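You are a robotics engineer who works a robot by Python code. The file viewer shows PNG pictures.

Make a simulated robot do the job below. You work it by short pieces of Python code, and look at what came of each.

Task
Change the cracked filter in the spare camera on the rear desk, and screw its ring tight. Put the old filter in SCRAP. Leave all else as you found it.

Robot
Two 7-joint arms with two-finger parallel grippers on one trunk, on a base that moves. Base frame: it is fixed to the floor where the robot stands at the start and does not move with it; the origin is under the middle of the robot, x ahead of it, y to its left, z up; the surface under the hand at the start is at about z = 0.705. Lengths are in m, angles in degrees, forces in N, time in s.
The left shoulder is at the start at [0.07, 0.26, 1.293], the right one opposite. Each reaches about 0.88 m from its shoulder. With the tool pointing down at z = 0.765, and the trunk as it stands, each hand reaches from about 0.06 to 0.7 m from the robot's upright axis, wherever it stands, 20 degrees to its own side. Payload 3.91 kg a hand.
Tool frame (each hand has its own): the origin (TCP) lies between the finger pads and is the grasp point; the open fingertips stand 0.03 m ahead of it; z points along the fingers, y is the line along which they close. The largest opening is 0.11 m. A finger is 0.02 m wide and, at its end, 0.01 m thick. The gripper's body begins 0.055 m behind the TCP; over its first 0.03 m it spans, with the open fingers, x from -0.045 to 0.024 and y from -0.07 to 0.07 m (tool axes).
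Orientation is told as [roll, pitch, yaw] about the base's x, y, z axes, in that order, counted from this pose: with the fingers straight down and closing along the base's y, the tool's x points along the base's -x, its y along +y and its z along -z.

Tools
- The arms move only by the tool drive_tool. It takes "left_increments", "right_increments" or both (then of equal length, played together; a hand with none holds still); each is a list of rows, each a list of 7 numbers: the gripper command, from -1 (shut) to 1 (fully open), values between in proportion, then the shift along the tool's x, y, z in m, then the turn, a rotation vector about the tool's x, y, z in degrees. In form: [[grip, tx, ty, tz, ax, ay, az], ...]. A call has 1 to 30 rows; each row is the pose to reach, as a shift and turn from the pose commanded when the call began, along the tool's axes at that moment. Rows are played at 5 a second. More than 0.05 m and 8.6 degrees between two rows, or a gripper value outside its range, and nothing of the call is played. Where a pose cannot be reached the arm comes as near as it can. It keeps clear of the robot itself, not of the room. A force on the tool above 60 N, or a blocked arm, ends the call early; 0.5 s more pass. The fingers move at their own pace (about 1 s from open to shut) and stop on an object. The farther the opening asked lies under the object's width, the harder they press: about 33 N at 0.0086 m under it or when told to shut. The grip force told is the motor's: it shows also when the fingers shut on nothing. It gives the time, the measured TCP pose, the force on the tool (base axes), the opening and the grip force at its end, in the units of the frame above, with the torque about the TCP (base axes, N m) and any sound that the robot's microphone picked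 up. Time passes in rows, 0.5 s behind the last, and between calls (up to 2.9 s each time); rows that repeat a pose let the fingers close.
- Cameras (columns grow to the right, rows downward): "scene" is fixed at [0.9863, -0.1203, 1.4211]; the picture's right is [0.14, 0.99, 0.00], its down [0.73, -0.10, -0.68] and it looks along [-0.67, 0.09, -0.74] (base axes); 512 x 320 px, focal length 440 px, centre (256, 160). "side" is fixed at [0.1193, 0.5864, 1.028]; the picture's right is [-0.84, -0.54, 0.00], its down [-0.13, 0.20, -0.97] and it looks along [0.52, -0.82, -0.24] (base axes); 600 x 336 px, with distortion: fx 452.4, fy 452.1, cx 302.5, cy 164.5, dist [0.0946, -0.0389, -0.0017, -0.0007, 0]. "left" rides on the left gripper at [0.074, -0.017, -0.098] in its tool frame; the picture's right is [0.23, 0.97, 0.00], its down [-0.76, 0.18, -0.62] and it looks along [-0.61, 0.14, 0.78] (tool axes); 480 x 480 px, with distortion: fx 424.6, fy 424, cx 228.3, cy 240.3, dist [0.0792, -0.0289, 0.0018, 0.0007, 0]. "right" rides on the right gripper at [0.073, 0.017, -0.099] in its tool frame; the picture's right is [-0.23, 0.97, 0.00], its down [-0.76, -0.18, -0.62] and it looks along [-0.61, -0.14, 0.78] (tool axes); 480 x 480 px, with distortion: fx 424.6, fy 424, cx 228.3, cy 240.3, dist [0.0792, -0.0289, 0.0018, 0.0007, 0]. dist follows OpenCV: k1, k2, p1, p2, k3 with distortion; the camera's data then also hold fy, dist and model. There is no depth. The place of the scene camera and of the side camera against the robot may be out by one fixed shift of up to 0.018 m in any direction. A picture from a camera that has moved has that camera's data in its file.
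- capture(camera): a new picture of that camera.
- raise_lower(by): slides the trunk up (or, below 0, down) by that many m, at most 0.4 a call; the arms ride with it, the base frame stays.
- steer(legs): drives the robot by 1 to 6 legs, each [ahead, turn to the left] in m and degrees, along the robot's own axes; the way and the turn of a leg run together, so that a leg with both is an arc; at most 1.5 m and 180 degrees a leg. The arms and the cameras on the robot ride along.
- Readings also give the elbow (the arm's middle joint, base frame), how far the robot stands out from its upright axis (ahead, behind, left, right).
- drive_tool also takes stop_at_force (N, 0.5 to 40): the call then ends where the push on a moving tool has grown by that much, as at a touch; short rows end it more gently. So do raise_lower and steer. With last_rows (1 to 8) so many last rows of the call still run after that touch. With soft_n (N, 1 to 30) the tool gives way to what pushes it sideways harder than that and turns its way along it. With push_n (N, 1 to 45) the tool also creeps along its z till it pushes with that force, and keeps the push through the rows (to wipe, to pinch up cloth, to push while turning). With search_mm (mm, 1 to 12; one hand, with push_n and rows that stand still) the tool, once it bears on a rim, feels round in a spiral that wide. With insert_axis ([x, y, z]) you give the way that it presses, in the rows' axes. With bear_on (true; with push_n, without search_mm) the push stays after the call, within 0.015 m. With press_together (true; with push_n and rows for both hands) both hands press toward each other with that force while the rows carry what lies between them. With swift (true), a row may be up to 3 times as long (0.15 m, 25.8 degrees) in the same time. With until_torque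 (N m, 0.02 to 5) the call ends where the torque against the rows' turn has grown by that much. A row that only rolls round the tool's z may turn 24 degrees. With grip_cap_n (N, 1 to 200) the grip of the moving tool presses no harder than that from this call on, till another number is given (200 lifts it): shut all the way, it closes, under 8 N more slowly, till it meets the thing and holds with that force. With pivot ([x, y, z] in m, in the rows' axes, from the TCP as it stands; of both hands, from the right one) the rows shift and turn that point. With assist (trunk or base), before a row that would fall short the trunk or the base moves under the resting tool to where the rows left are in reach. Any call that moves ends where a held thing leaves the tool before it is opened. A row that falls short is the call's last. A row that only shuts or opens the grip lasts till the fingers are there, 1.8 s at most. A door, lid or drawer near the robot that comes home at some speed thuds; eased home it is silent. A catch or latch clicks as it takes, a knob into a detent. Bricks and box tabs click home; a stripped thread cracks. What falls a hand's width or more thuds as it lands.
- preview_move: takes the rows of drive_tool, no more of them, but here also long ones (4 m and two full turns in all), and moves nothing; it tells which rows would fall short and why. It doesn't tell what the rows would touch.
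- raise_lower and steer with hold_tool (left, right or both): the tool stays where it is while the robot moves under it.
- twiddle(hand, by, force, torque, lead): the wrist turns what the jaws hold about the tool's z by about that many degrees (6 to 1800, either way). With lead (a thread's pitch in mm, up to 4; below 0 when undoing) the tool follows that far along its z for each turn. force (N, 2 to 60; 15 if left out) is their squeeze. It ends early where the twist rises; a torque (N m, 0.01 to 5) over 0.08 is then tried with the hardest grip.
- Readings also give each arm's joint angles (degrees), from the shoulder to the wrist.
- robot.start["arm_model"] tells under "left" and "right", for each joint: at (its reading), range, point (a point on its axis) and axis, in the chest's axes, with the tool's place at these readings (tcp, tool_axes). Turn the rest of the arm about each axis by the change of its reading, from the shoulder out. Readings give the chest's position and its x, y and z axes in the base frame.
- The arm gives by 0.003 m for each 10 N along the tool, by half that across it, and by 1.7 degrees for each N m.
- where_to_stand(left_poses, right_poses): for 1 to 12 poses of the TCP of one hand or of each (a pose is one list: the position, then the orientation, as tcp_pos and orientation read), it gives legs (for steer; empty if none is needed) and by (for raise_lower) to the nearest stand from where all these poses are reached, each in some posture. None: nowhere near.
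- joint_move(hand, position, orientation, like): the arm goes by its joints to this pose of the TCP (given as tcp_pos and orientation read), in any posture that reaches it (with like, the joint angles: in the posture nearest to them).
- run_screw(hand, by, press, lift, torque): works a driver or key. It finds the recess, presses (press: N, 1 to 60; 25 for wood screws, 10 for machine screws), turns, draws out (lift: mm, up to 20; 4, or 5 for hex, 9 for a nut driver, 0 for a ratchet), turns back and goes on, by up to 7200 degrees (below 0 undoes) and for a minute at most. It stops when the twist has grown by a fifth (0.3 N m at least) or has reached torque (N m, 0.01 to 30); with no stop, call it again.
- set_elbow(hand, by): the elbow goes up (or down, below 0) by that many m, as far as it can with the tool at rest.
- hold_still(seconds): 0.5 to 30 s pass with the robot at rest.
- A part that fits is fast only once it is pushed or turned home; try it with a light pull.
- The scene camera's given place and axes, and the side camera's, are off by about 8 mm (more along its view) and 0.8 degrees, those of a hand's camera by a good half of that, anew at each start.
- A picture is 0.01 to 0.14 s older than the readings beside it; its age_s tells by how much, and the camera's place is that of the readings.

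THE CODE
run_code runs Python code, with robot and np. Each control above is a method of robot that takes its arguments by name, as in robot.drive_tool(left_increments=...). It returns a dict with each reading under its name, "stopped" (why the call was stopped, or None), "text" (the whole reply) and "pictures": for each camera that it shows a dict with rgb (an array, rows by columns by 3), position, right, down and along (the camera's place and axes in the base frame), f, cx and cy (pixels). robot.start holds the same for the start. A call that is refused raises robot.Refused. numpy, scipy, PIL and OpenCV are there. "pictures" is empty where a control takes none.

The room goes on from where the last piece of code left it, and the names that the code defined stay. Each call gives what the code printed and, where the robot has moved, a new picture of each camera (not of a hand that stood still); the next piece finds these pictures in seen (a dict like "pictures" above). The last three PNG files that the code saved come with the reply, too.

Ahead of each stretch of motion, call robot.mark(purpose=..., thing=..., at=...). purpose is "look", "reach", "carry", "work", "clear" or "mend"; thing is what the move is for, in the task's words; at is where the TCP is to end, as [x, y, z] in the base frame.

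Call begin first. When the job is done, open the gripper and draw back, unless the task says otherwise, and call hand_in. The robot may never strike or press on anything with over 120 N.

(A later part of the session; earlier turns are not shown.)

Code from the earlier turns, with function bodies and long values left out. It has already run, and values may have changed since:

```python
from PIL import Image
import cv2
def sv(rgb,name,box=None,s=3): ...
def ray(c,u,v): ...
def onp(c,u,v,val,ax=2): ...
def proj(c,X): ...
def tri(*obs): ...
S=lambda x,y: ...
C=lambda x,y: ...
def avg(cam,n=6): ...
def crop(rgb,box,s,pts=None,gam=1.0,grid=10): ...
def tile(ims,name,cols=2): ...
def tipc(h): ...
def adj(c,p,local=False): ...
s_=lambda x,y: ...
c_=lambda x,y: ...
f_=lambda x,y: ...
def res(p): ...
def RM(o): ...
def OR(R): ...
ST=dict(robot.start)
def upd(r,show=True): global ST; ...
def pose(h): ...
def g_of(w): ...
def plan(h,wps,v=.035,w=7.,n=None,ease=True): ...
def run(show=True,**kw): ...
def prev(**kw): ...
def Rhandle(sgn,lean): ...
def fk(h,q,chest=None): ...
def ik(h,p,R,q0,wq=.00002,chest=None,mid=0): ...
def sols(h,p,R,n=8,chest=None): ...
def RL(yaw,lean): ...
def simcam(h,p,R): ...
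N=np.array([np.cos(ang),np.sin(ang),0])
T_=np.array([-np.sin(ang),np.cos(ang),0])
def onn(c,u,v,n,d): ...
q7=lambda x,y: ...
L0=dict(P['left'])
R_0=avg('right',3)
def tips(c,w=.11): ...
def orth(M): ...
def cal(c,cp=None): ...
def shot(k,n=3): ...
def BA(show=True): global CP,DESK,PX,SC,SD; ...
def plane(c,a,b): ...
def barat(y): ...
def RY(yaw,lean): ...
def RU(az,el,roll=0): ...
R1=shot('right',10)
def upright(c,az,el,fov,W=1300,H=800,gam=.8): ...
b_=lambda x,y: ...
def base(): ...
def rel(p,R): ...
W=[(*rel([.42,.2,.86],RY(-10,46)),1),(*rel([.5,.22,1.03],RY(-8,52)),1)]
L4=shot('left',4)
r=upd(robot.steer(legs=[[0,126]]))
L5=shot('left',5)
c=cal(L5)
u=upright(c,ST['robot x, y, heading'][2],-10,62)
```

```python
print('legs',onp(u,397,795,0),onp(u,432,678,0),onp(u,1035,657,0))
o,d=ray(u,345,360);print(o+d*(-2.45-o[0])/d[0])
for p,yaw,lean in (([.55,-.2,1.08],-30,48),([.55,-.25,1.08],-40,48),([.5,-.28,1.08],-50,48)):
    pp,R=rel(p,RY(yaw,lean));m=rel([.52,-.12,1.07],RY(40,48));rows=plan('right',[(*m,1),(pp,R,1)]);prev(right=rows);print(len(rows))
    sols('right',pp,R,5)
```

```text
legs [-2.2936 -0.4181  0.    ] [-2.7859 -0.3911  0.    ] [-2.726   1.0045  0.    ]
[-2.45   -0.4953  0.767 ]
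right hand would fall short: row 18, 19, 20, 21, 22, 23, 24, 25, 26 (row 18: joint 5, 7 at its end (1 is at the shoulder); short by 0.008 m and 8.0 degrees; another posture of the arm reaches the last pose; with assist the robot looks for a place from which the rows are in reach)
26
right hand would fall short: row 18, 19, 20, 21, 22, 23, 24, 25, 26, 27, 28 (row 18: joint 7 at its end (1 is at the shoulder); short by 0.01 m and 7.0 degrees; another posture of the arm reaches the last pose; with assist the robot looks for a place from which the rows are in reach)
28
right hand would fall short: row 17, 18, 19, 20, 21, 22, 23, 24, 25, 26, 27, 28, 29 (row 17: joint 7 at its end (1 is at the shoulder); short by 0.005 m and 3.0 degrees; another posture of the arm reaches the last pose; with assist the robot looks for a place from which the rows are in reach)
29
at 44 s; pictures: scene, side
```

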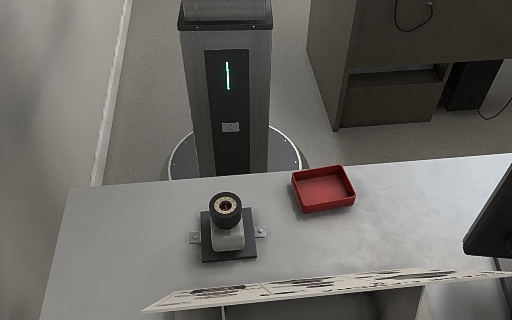

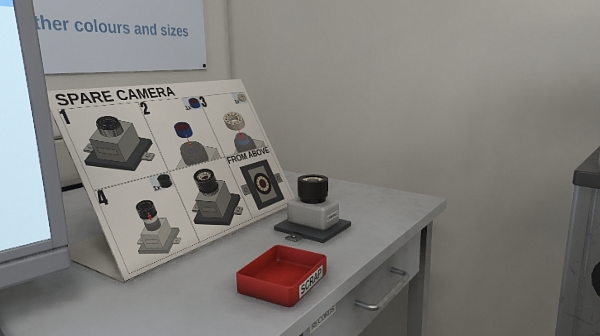

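```python
for p,yaw,lean in (([.55,-.2,1.05],-20,35),([.55,-.22,1.05],-10,35),([.55,-.25,1.05],-20,35),([.55,-.22,1.05],0,35)):
    pp,R=rel(p,RY(yaw,lean));rows=plan('right',[(pp,R,1)]);prev(right=rows);print(len(rows))
```

```text
right hand would fall short: row 19, 20, 21, 22, 23, 24 (row 19: joint 5, 7 at its end (1 is at the shoulder); short by 0.007 m and 7.0 degrees; another posture of the arm reaches the last pose; with assist the robot looks for a place from which the rows are in reach)
24
right hand would fall short: row 19, 20, 21, 22 (row 19: joint 5, 7 at its end (1 is at the shoulder); short by 0.003 m and 3.0 degrees; another posture of the arm reaches the last pose; with assist the robot looks for a place from which the rows are in reach)
22
right hand would fall short: row 20, 21, 22, 23, 24 (row 20: joint 5, 7 at its end (1 is at the shoulder); short by 0.009 m and 7.0 degrees; another posture of the arm reaches the last pose; with assist the robot looks for a place from which the rows are in reach)
24
right hand would fall short: row 21 (row 21: joint 5, 7 at its end (1 is at the shoulder); short by 0.003 m and 3.0 degrees; the last pose is in reach with the trunk moved by 0.05 m; with assist the robot looks for a place from which the rows are in reach)
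21
at 44 s; pictures: scene, side
```

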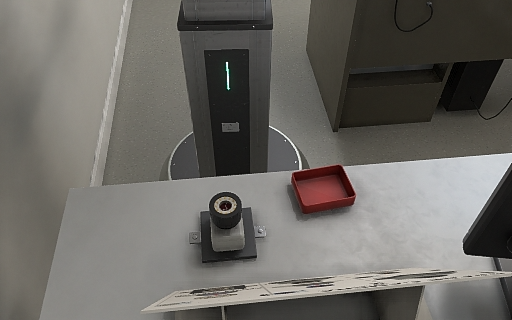

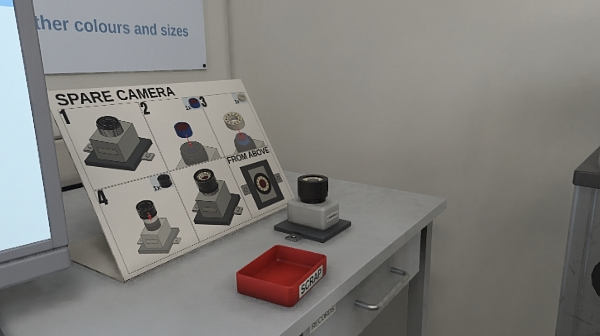

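```python
pp,R=rel([.55,-.22,1.04],RY(8,35));rows=plan('right',[(pp,R,1)]);t=robot.preview_move(right_increments=rows)['text'];print(t)
if 'every row' in t:
    robot.mark(purpose='look',thing='new filter (the way ahead)',at=pp.tolist())
    r=run(right=rows,show=False);print(r['stopped'],r['stands out'],r['right_elbow'],r['right_joint angles'])
    if r['right_elbow'][2]>1.15 and r['stands out'][3]<.62:
        robot.mark(purpose='look',thing='new filter',at=[-1.7,1.0,1.04])
        r=upd(robot.steer(legs=[[1.08,3],[.68,-68]]))
        L6=shot('left',5);R3=shot('right',5);h=ST['robot x, y, heading'][2]
        u=upright(cal(L6),h,-10,62);Image.fromarray(u['rgb']).save('a.png')
        u2=upright(cal(R3),h,-27,62);Image.fromarray(u2['rgb']).save('b.png')
```

```text
every row is in reach
None [0.582, 0.284, 0.471, 0.543] [-0.3743, 0.4965, 1.3035] [92.9, 38.8, -99.4, 122.2, -71.8, -35.9, 161.5]
time_s: 57.8
left_tcp_pos: [-1.9761, 0.8493, 1.026]
left_orientation: [0.0, -51.9, 102.0]
left_force: [0.0, -0.3, -0.1]
left_wrist_torque: [0.0, -0.01, -0.01]
left_width: 0.1099
left_finger_force: 0.1
left_joint angles: [111.2, 22.8, -147.4, 136.3, -34.3, -68.3, 172.7]
left_elbow: [-2.1072, 0.7026, 1.3978]
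right_tcp_pos: [-1.5824, 1.0441, 1.0389]
right_orientation: [0.0, -35.3, 117.9]
right_force: [0.4, 1.0, -0.1]
right_wrist_torque: [0.0, 0.01, -0.02]
right_width: 0.1102
right_finger_force: 0.1
right_joint angles: [93.0, 38.6, -99.3, 122.2, -72.4, -36.0, 162.3]
right_elbow: [-1.2878, 0.9759, 1.3058]
trunk travel left (down, up): [-0.803, 0.137]
robot x, y, heading: [-1.5973, 0.4499, 110.4]
stands out: [0.583, 0.284, 0.467, 0.542]
chest position: [-1.5978, 0.4536, 1.2932]
chest axes: [[-0.3482, 0.9374, -0.0008], [-0.9374, -0.3482, 0.0004], [0.0001, 0.0009, 1.0]]
cut short: leg 2
at 58 s; pictures: scene, right, left, side, a.png, b.png
```

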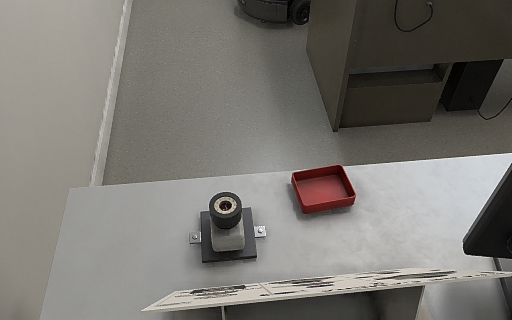

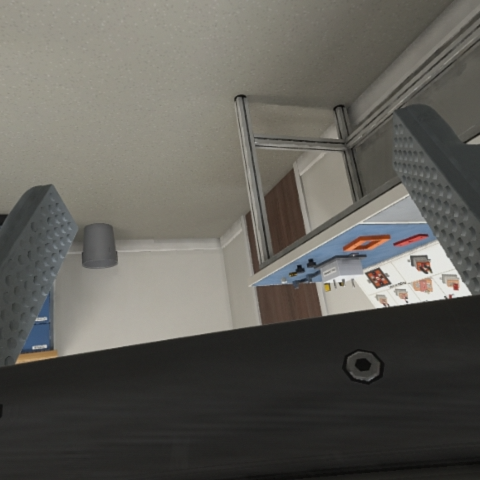

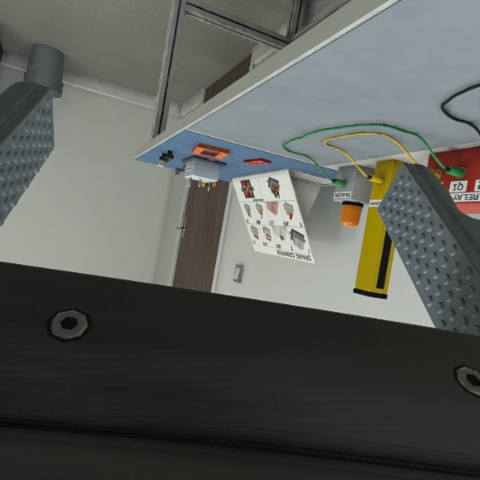

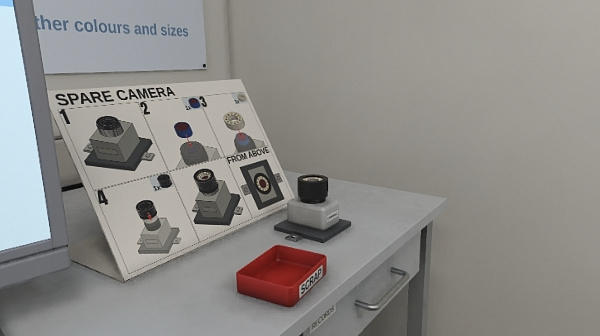

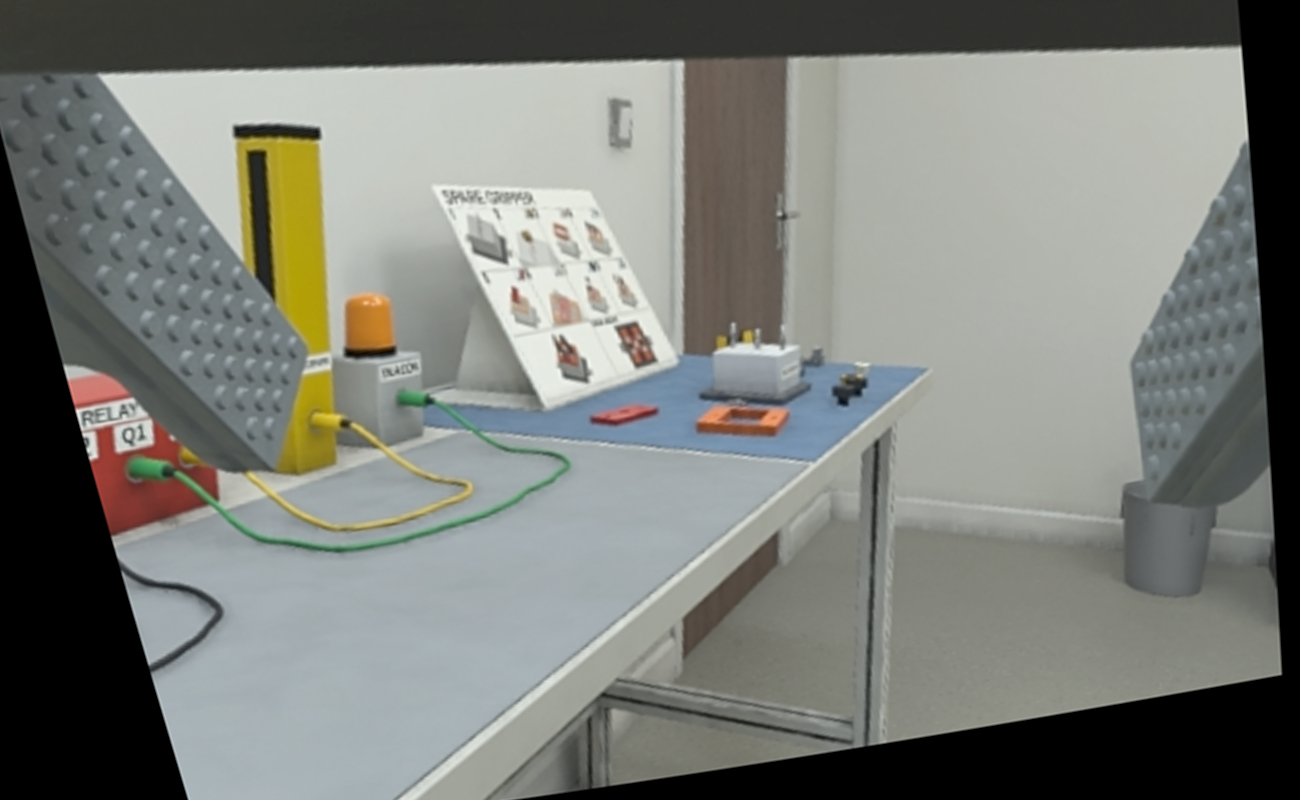

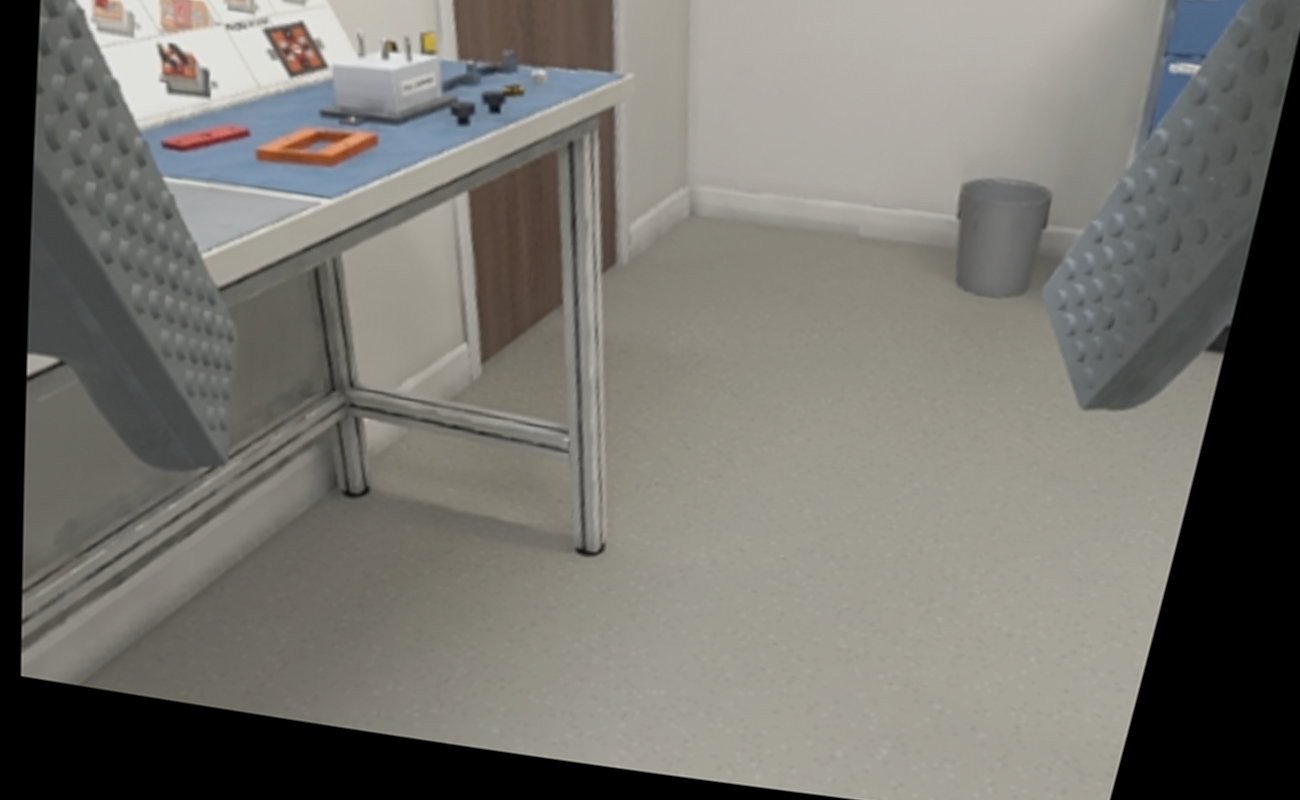

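```python
print(r['stopped'],[k for k in r if k not in robot.start])
print('bench leg',onp(u2,590,553,0),'bin',onp(u2,992,296,0),'corner',onp(u2,692,215,0),'cab',onp(u2,1207,350,0))
Image.fromarray(upright(cal(R3),84,-11,16,700,800)['rgb']).save('a.png')
crop(seen['scene']['rgb'],(200,0,400,140),6,None,.6).save('b.png')
Image.fromarray(upright(cal(L6),104,-9,16,1200,500)['rgb']).save('c.png')
```

```text
None ['cut short']
bench leg [-2.1784  2.3395  0.    ] bin [-1.6333  3.8189  0.    ] corner [-2.622  4.225  0.   ] cab [-1.1179  3.6337  0.    ]
at 58 s; pictures: a.png, b.png, c.png
```

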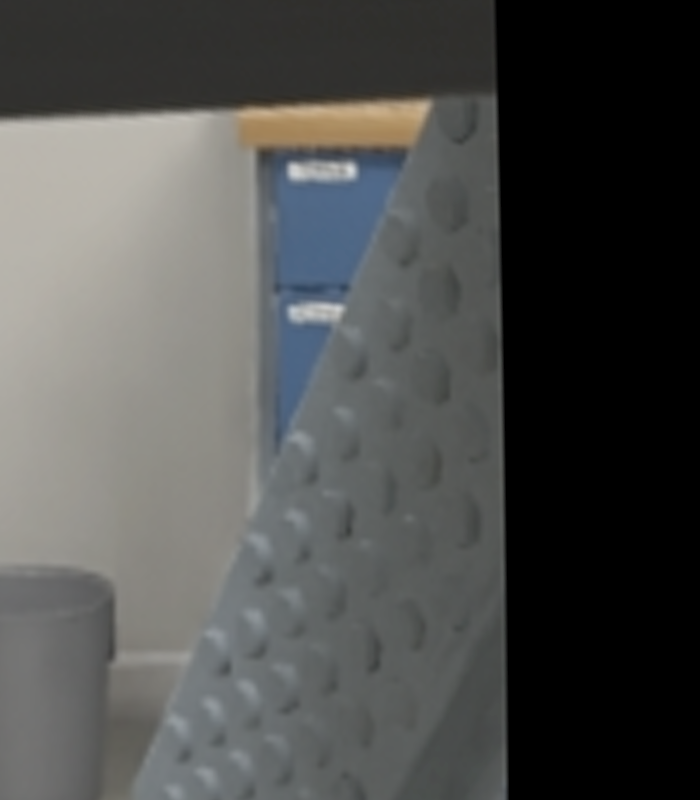

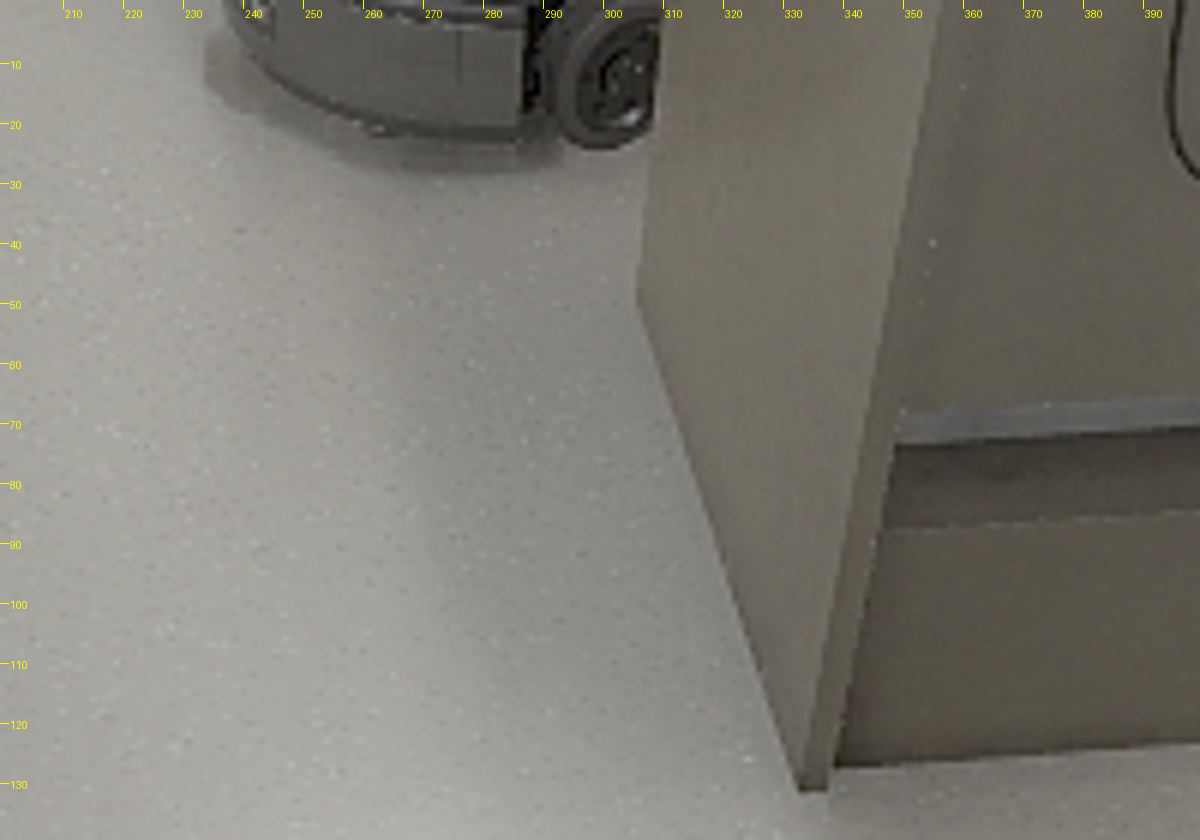

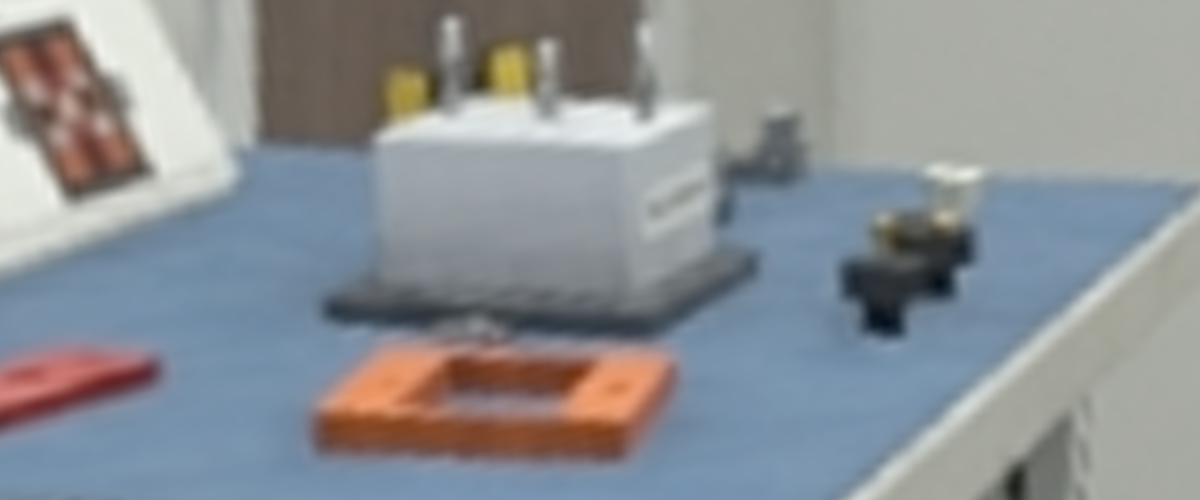

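```python
robot.mark(purpose='look',thing='new filter (blue cabinet)',at=[-1.1,2.4,1.04])
r=upd(robot.steer(legs=[[.35,-24],[.85,0],[.35,-20]]))
L7=shot('left',6);R4=shot('right',6);h=ST['robot x, y, heading'][2]
u=upright(cal(L7),h,-10,62);Image.fromarray(u['rgb']).save('a.png')
u2=upright(cal(R4),h,-27,62);Image.fromarray(u2['rgb']).save('b.png')
```

```text
time_s: 66.5
left_tcp_pos: [-1.5022, 2.5171, 1.0272]
left_orientation: [0.1, -51.9, 57.8]
left_force: [-0.3, 0.7, 0.1]
left_wrist_torque: [-0.02, 0.0, 0.0]
left_width: 0.1099
left_finger_force: 0.1
left_joint angles: [111.3, 22.6, -147.6, 136.4, -34.4, -68.3, 173.1]
left_elbow: [-1.6989, 2.5062, 1.3987]
right_tcp_pos: [-1.0838, 2.3822, 1.0402]
right_orientation: [0.0, -35.2, 73.5]
right_force: [0.6, -0.2, -0.6]
right_wrist_torque: [-0.06, 0.01, -0.03]
right_width: 0.1102
right_finger_force: 0.1
right_joint angles: [92.9, 38.5, -99.2, 122.2, -72.5, -36.0, 162.3]
right_elbow: [-0.9208, 2.1314, 1.3039]
trunk travel left (down, up): [-0.803, 0.137]
robot x, y, heading: [-1.5049, 1.9738, 66.0]
stands out: [0.583, 0.284, 0.466, 0.542]
chest position: [-1.507, 1.9711, 1.2933]
chest axes: [[0.4061, 0.9138, -0.0013], [-0.9138, 0.4061, 0.0003], [0.0007, 0.0011, 1.0]]
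at 66 s; pictures: scene, right, left, side, a.png, b.png
```

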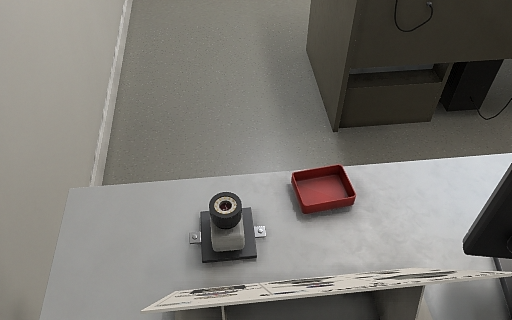

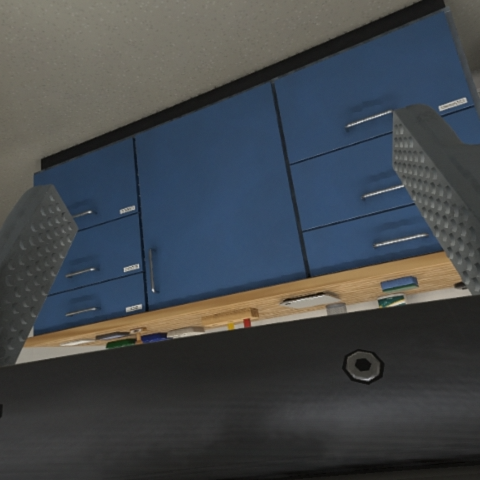

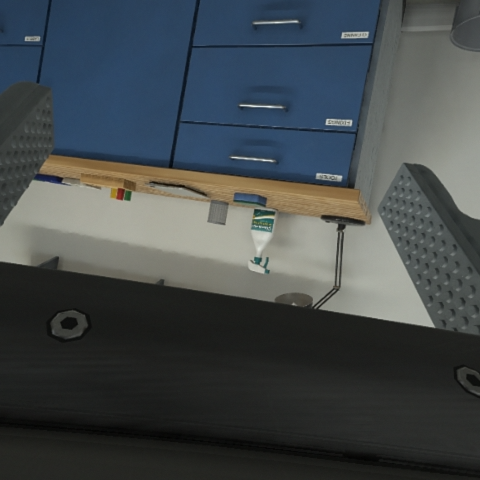

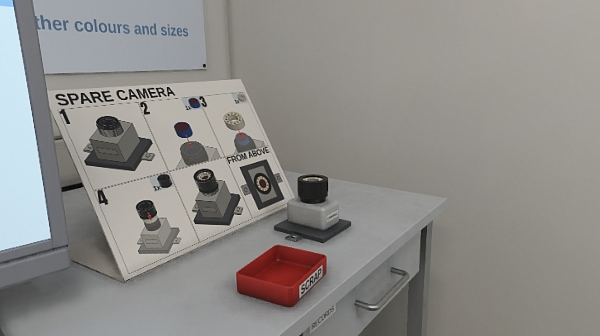

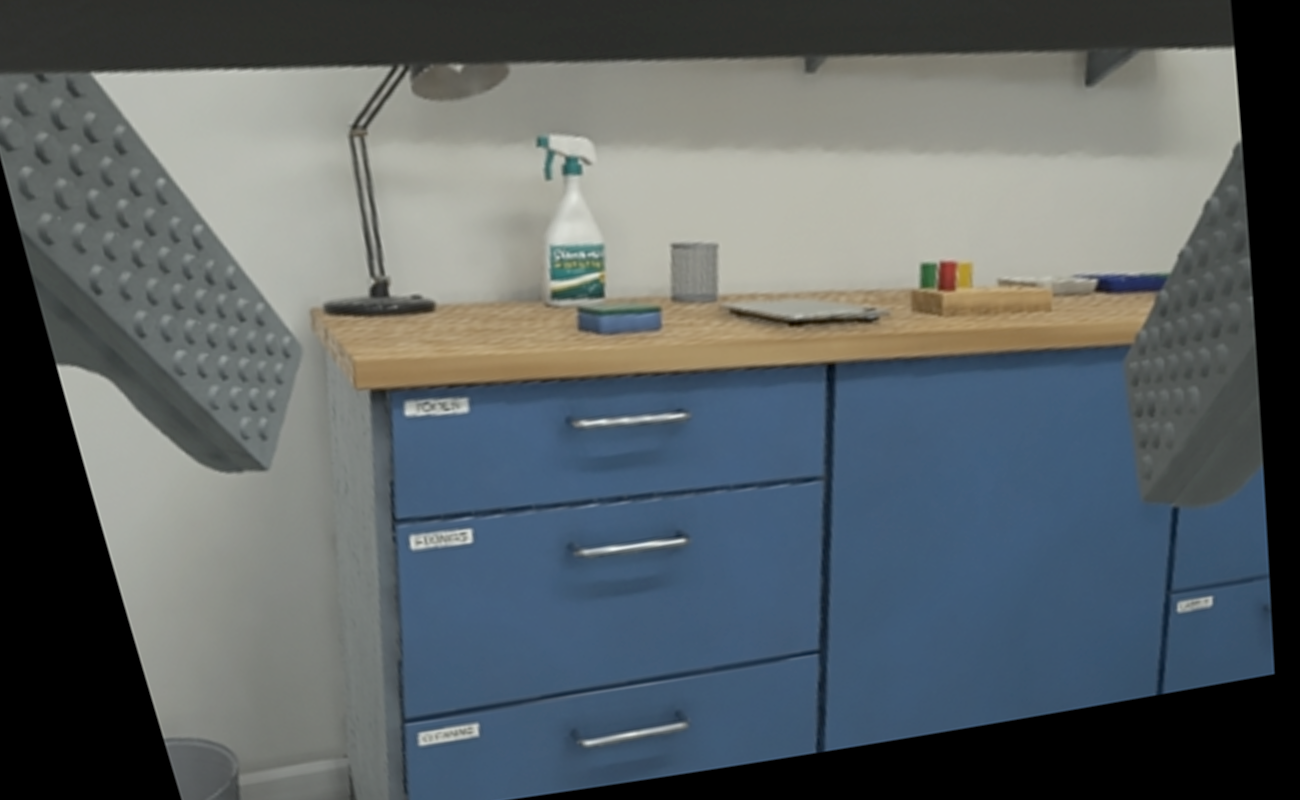

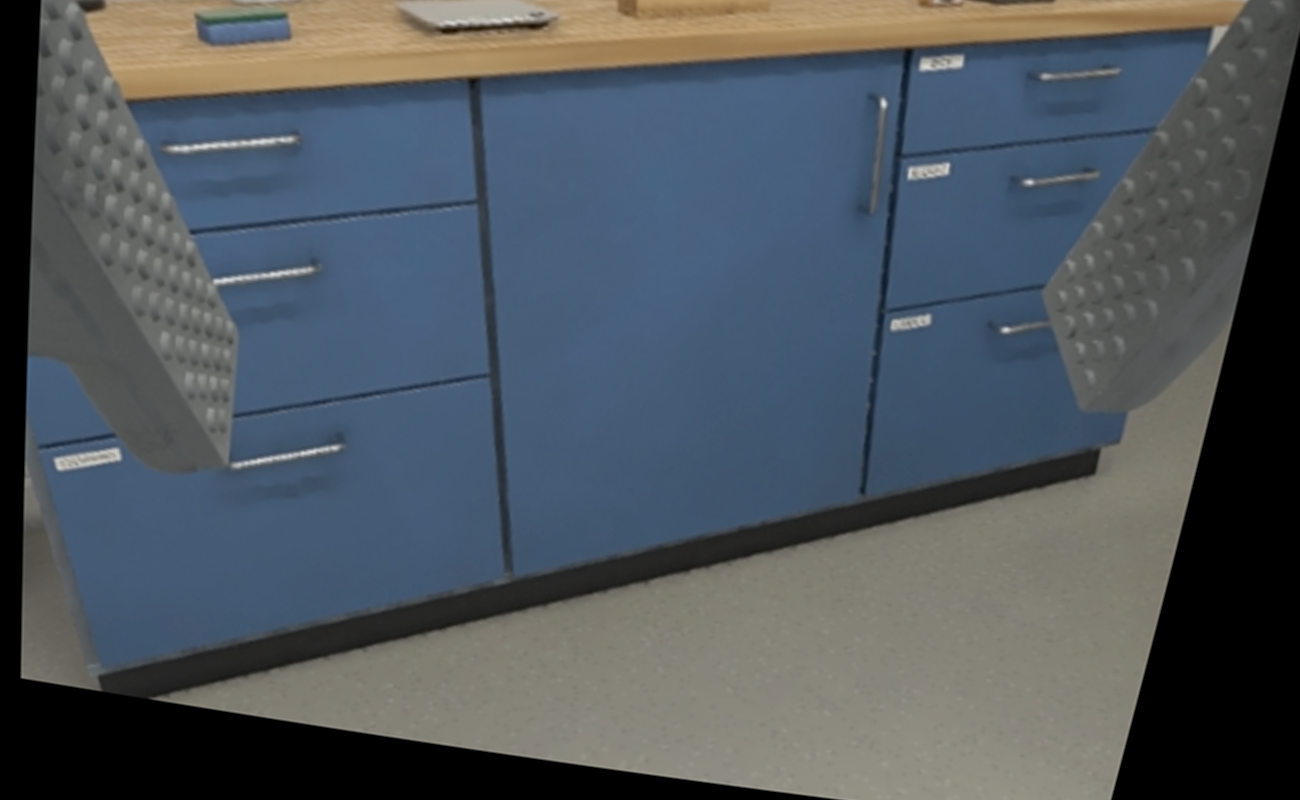

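```python
def azel(c,u_,v_):
    o,d=ray(c,u_,v_);return np.degrees(np.arctan2(d[1],d[0])),np.degrees(np.arcsin(d[2]))
ims=[]
for c,uu,pts in ((cal(L7),u,[(437,407),(442,539),(449,735),(1195,604)]),(cal(R4),u2,[(941,63),(928,171),(911,322),(87,460)])):
    for p in pts: ims.append(Image.fromarray(upright(c,*azel(uu,*p),4,300,140,1.5)['rgb']))
tile(ims,'a.png',4)
tile([Image.fromarray(upright(cal(L7),*azel(u,1030,290),16,1300,330)['rgb']),Image.fromarray(upright(cal(R4),*azel(cal(R4),140,335),26,1300,330)['rgb'])],'b.png',1)
print(onp(u2,1097,475,0),onp(u2,160,693,0),onp(u2,512,603,0))
```

```text
[0.3859 3.571  0.    ] [-1.2903  3.6545  0.    ] [-0.7667  3.6486  0.    ]
at 66 s; pictures: a.png, b.png
```

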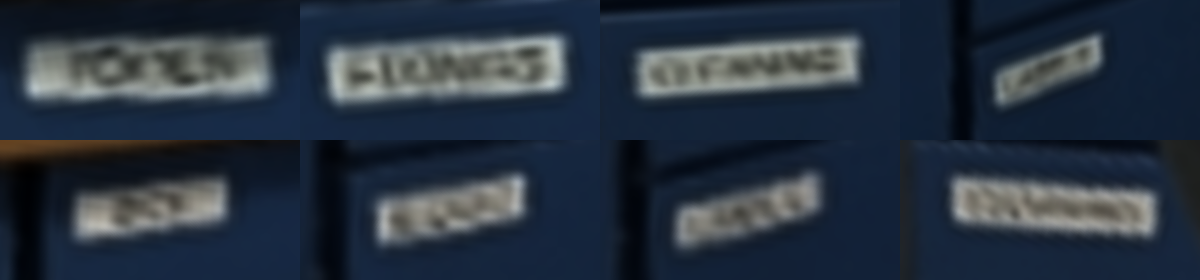

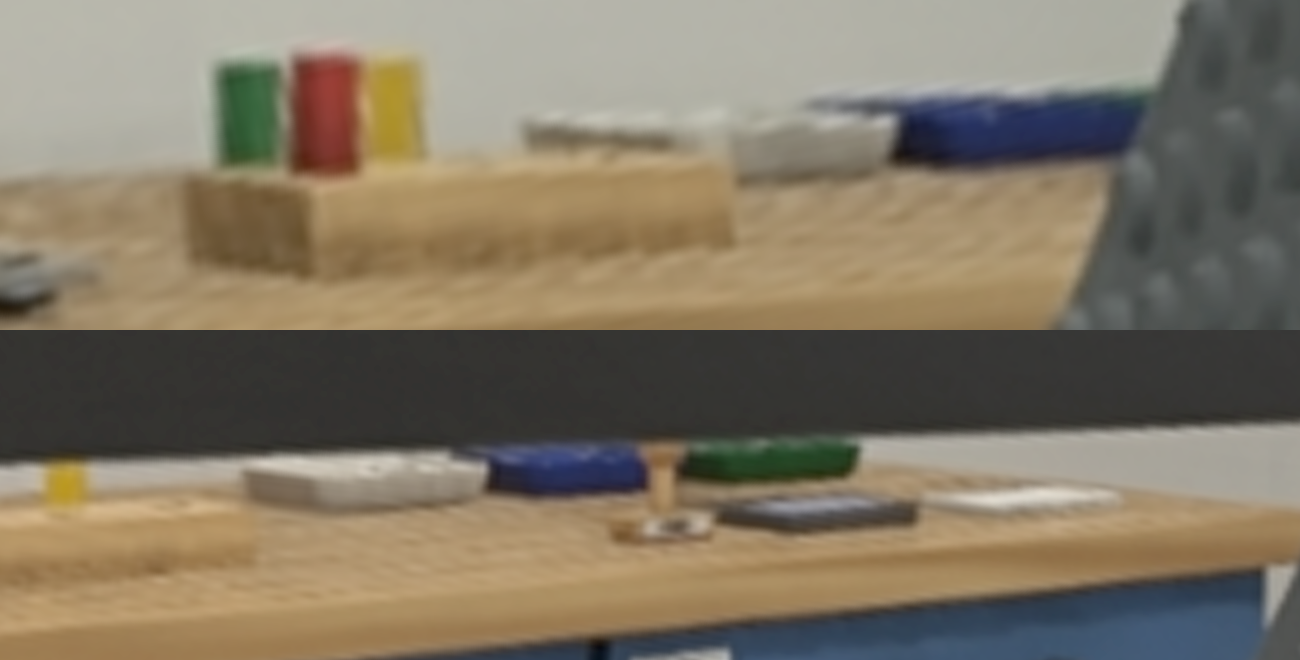

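```python
c=cal(R1)
dpost=onp(c,*b_(635,975),0)@N;dleg=onp(c,*b_(700,975),0)@N
print('near post',onn(c,*b_(540,400),T_,onp(c,*b_(635,975),0)@T_+.03),dpost)
print('far post',onn(c,*b_(772,560),N,dpost),onn(c,*b_(705,150),N,dpost),'far leg',onn(c,*b_(813,545),N,dleg))
zs=onn(c,*b_(790,815),T_,onp(c,*b_(700,975),0)@T_)[2];print('shelf z',zs,onp(c,*b_(820,590),zs),onp(c,*b_(1230,555),zs))
cl,cr=cal(L7),cal(R4)
pts={'seam top':((833,365),(475,80)),'h1r':((688,414),(298,139)),'seam2':((824,480),(479,202)),'seam3':((820,652),(491,376)),'lab':((1195,604),(911,322)),'rs':((1171,592),(886,310))}
for k,(a,b) in pts.items():
    X,e=tri((u,*a),(u2,*b));print(k,X,e,X@T_)
dF=np.array([.386,3.571,0])@T_-.06
for k,p in dict(hl=(1020,182),hr=(1100,175),tl=(900,157),bl=(886,310),tr=(1210,30),lab=(928,171)).items(): print(k,onn(u2,*p,T_,dF-(.03 if k[0]=='h' else 0)))
print(dF)
```

```text
near post [-0.1817  1.5368  0.8837] -0.24830850386708297
far post [-0.1377  2.6999  0.2774] [-0.1347  2.7737  1.3152] far leg [-0.0323  2.7183  0.298 ]
shelf z 0.23445574718948448 [-0.003   2.5526  0.2345] [0.8799 2.5088 0.2345]
seam top [-0.7938  3.546   0.8404] [0.003, 0.003] 3.5104775144551144
h1r [-1.0023  3.5322  0.7957] [0.0037, 0.0037] 3.4881735062253147
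seam2 [-0.7978  3.5531  0.6919] [0.0019, 0.0019] 3.517356972987133
seam3 [-0.8012  3.5449  0.4603] [0.0036, 0.0036] 3.5090481742391924
lab [-0.1566  3.5044  0.442 ] [0.0031, 0.0031] 3.4950751676281353
rs [-0.1963  3.5161  0.4634] [0.0028, 0.0028] 3.505126191917287
hl [0.0075 3.4965 0.638 ]
hr [0.1579 3.4903 0.6334]
tl [-0.1856  3.5344  0.6865]
bl [-0.1817  3.5342  0.4513]
tr [0.3507 3.5124 0.8311]
lab [-0.135   3.5323  0.6612]
3.5238242073658914
at 66 s; pictures: none, as the robot has not moved
```

```python
def simlegs(legs,start=None):
    x,y,h=start or ST['robot x, y, heading'];out=[]
    for d,t in legs:
        for k in range(20):
            h+=t/40;x+=d/20*np.cos(np.radians(h));y+=d/20*np.sin(np.radians(h));h+=t/40;out.append((x,y,h))
    return np.array(out)
legs=[[.5,0],[.42,-34]];print(simlegs(legs)[-1])
robot.mark(purpose='look',thing='new filter (drawer labels)',at=[-.46,2.85,1.04])
r=upd(robot.steer(legs=legs))
L8=shot('left',6);R5=shot('right',6);h=ST['robot x, y, heading'][2]
u3=upright(cal(L8),h,-10,62);Image.fromarray(u3['rgb']).save('a.png')
u4=upright(cal(R5),h,-27,62);Image.fromarray(u4['rgb']).save('b.png')
```

```text
[-1.03    2.7429 32.    ]
time_s: 72.2
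left_tcp_pos: [-0.7191, 3.1711, 1.0283]
left_orientation: [0.0, -52.1, 23.1]
left_force: [-0.6, 0.8, -0.2]
left_wrist_torque: [-0.02, 0.01, -0.02]
left_width: 0.1099
left_finger_force: 0.1
left_joint angles: [111.3, 22.6, -147.6, 136.4, -34.2, -68.3, 172.9]
left_elbow: [-0.882, 3.2717, 1.3994]
right_tcp_pos: [-0.451, 2.8225, 1.0403]
right_orientation: [0.0, -35.2, 38.8]
right_force: [-0.1, 0.2, 0.0]
right_wrist_torque: [-0.01, 0.0, 0.0]
right_width: 0.1102
right_finger_force: 0.0
right_joint angles: [92.8, 38.5, -99.1, 122.1, -72.5, -36.0, 162.3]
right_elbow: [-0.4579, 2.5215, 1.3014]
trunk travel left (down, up): [-0.803, 0.137]
robot x, y, heading: [-1.0317, 2.722, 31.3]
stands out: [0.582, 0.284, 0.467, 0.541]
chest position: [-1.0347, 2.7246, 1.293]
chest axes: [[0.8544, 0.5197, 0.0005], [-0.5197, 0.8544, -0.0005], [-0.0007, 0.0002, 1.0]]
at 72 s; pictures: scene, right, left, side, a.png, b.png
```

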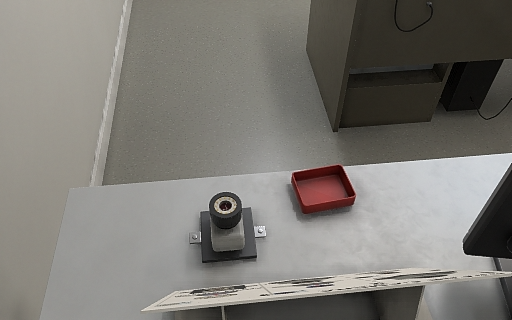

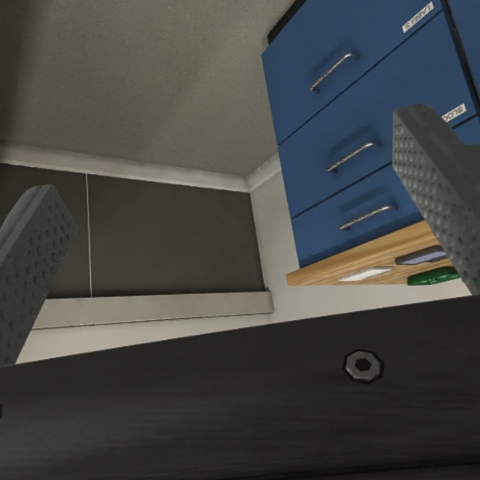

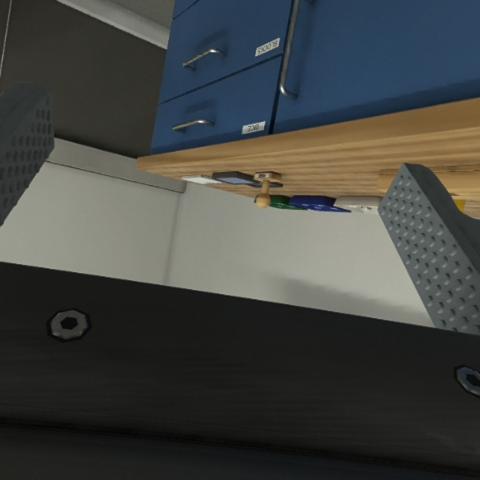

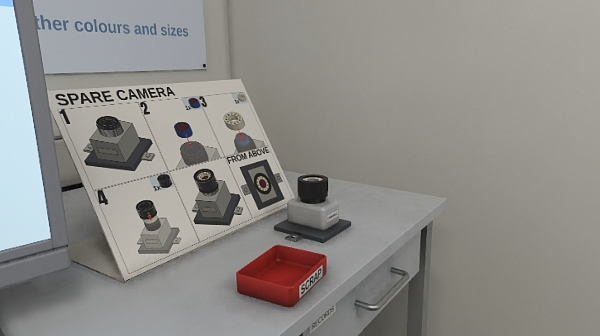

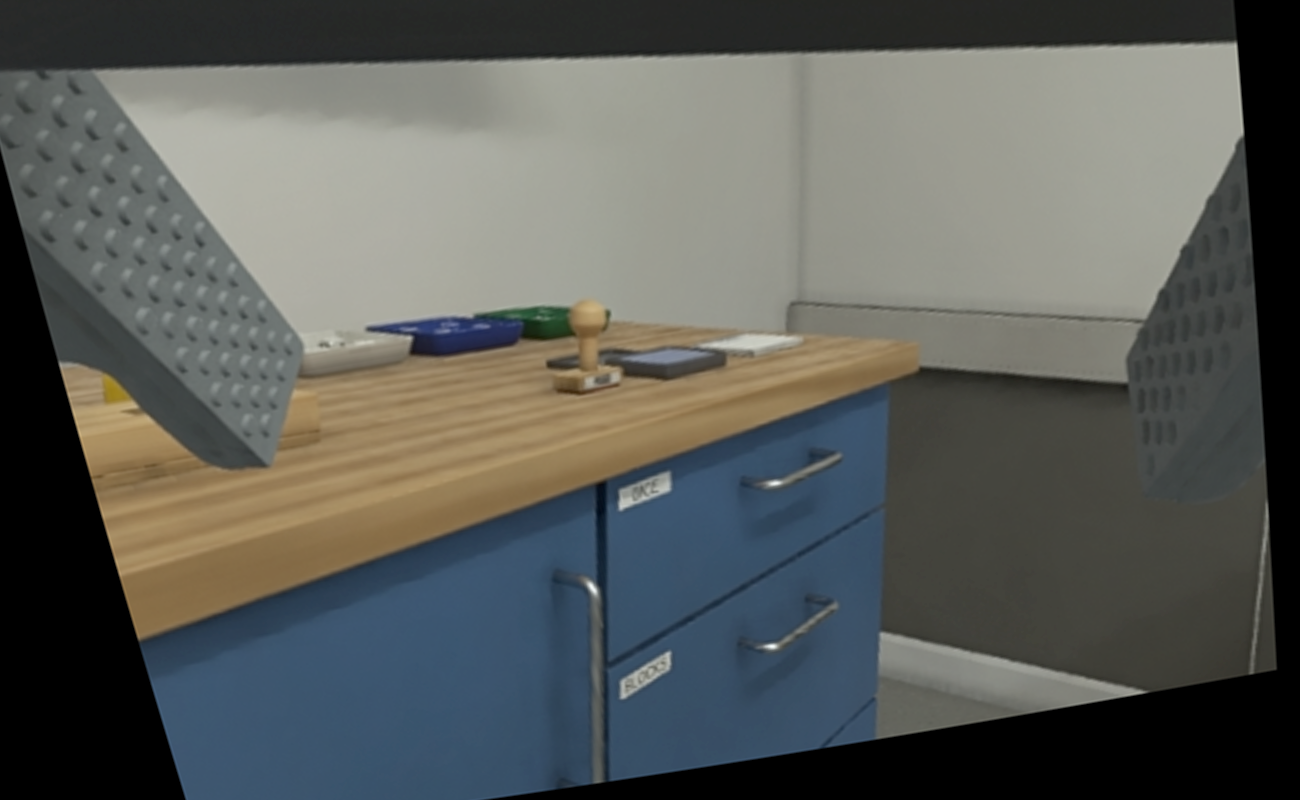

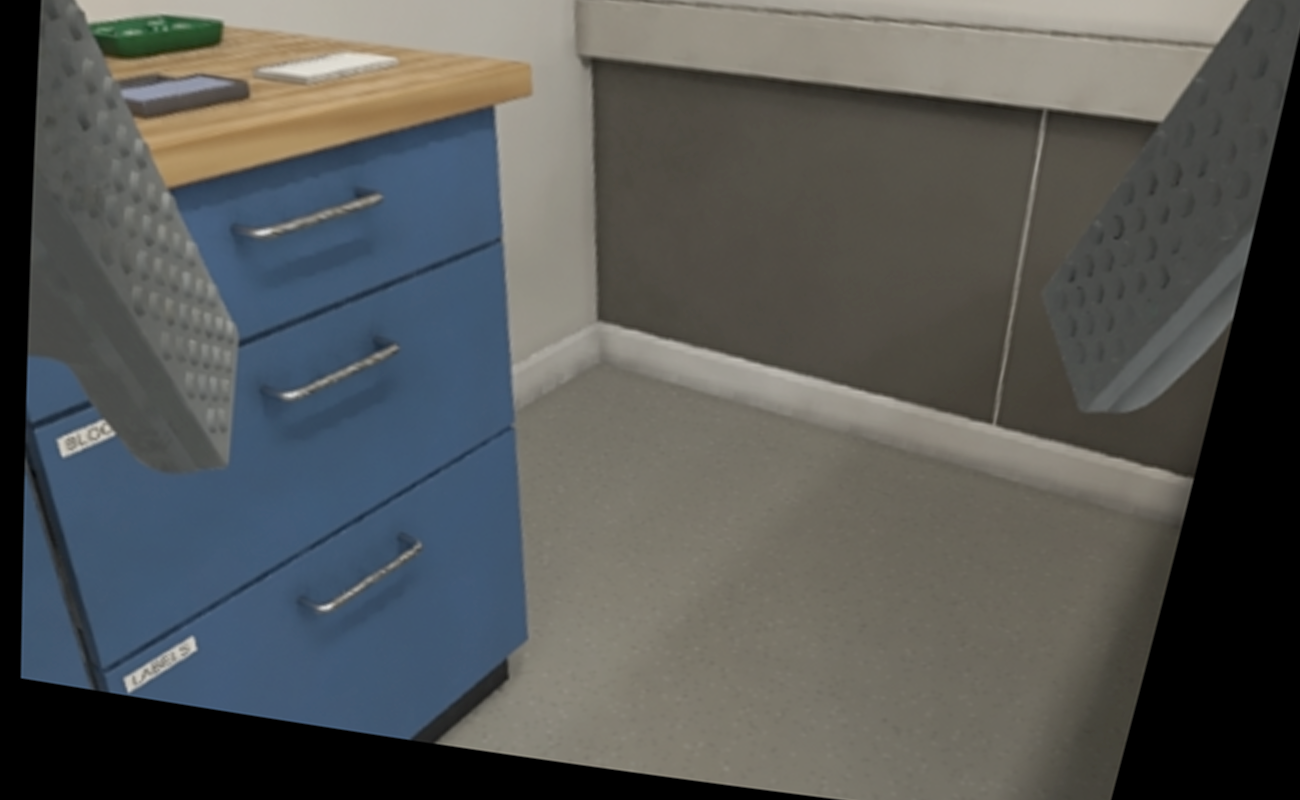

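```python
def topview(c,x0,x1,y0,y1,z,res=.002,gam=.7):
    X,Y=np.meshgrid(np.arange(x1,x0,-res),np.arange(y1,y0,-res),indexing='ij')
    D=np.stack([X,Y,np.full_like(X,z)],-1)-c['position'];w=D@c['along']
    x=D@c['right']/w;y=D@c['down']/w;k=c.get('dist',np.zeros(5));r2=x*x+y*y;s=1+k[0]*r2+k[1]*r2*r2
    xd=x*s+2*k[2]*x*y+k[3]*(r2+2*x*x);yd=y*s+k[2]*(r2+2*y*y)+2*k[3]*x*y
    xd[(r2>1.2)|(w<=0)]=-9
    im=cv2.remap(c['rgb'],(xd*c['f']+c['cx']).astype('f4'),(yd*c.get('fy',c['f'])+c['cy']).astype('f4'),cv2.INTER_CUBIC)
    return Image.fromarray((255*(im/255.)**gam).astype(np.uint8))
c5=shot('scene',6);s5=shot('side',6)
tile([topview(cal(c),.35,1.2,-.45,.9,.704,.003) for c in (c5,s5,L0,R_0,R1,L4)],'a.png',3)
crop(c5['rgb'],(30,140,512,320),3,None,.6,0).save('b.png')
tile([Image.fromarray(upright(cal(R1),101,5,16,1300,400)['rgb']),Image.fromarray(upright(cal(L4),61,-6.5,20,1300,400)['rgb'])],'c.png',1)
```

```text
code42:8: RuntimeWarning: overflow encountered in cast
  im=cv2.remap(c['rgb'],(xd*c['f']+c['cx']).astype('f4'),(yd*c.get('fy',c['f'])+c['cy']).astype('f4'),cv2.INTER_CUBIC)
at 72 s; pictures: a.png, b.png, c.png
```

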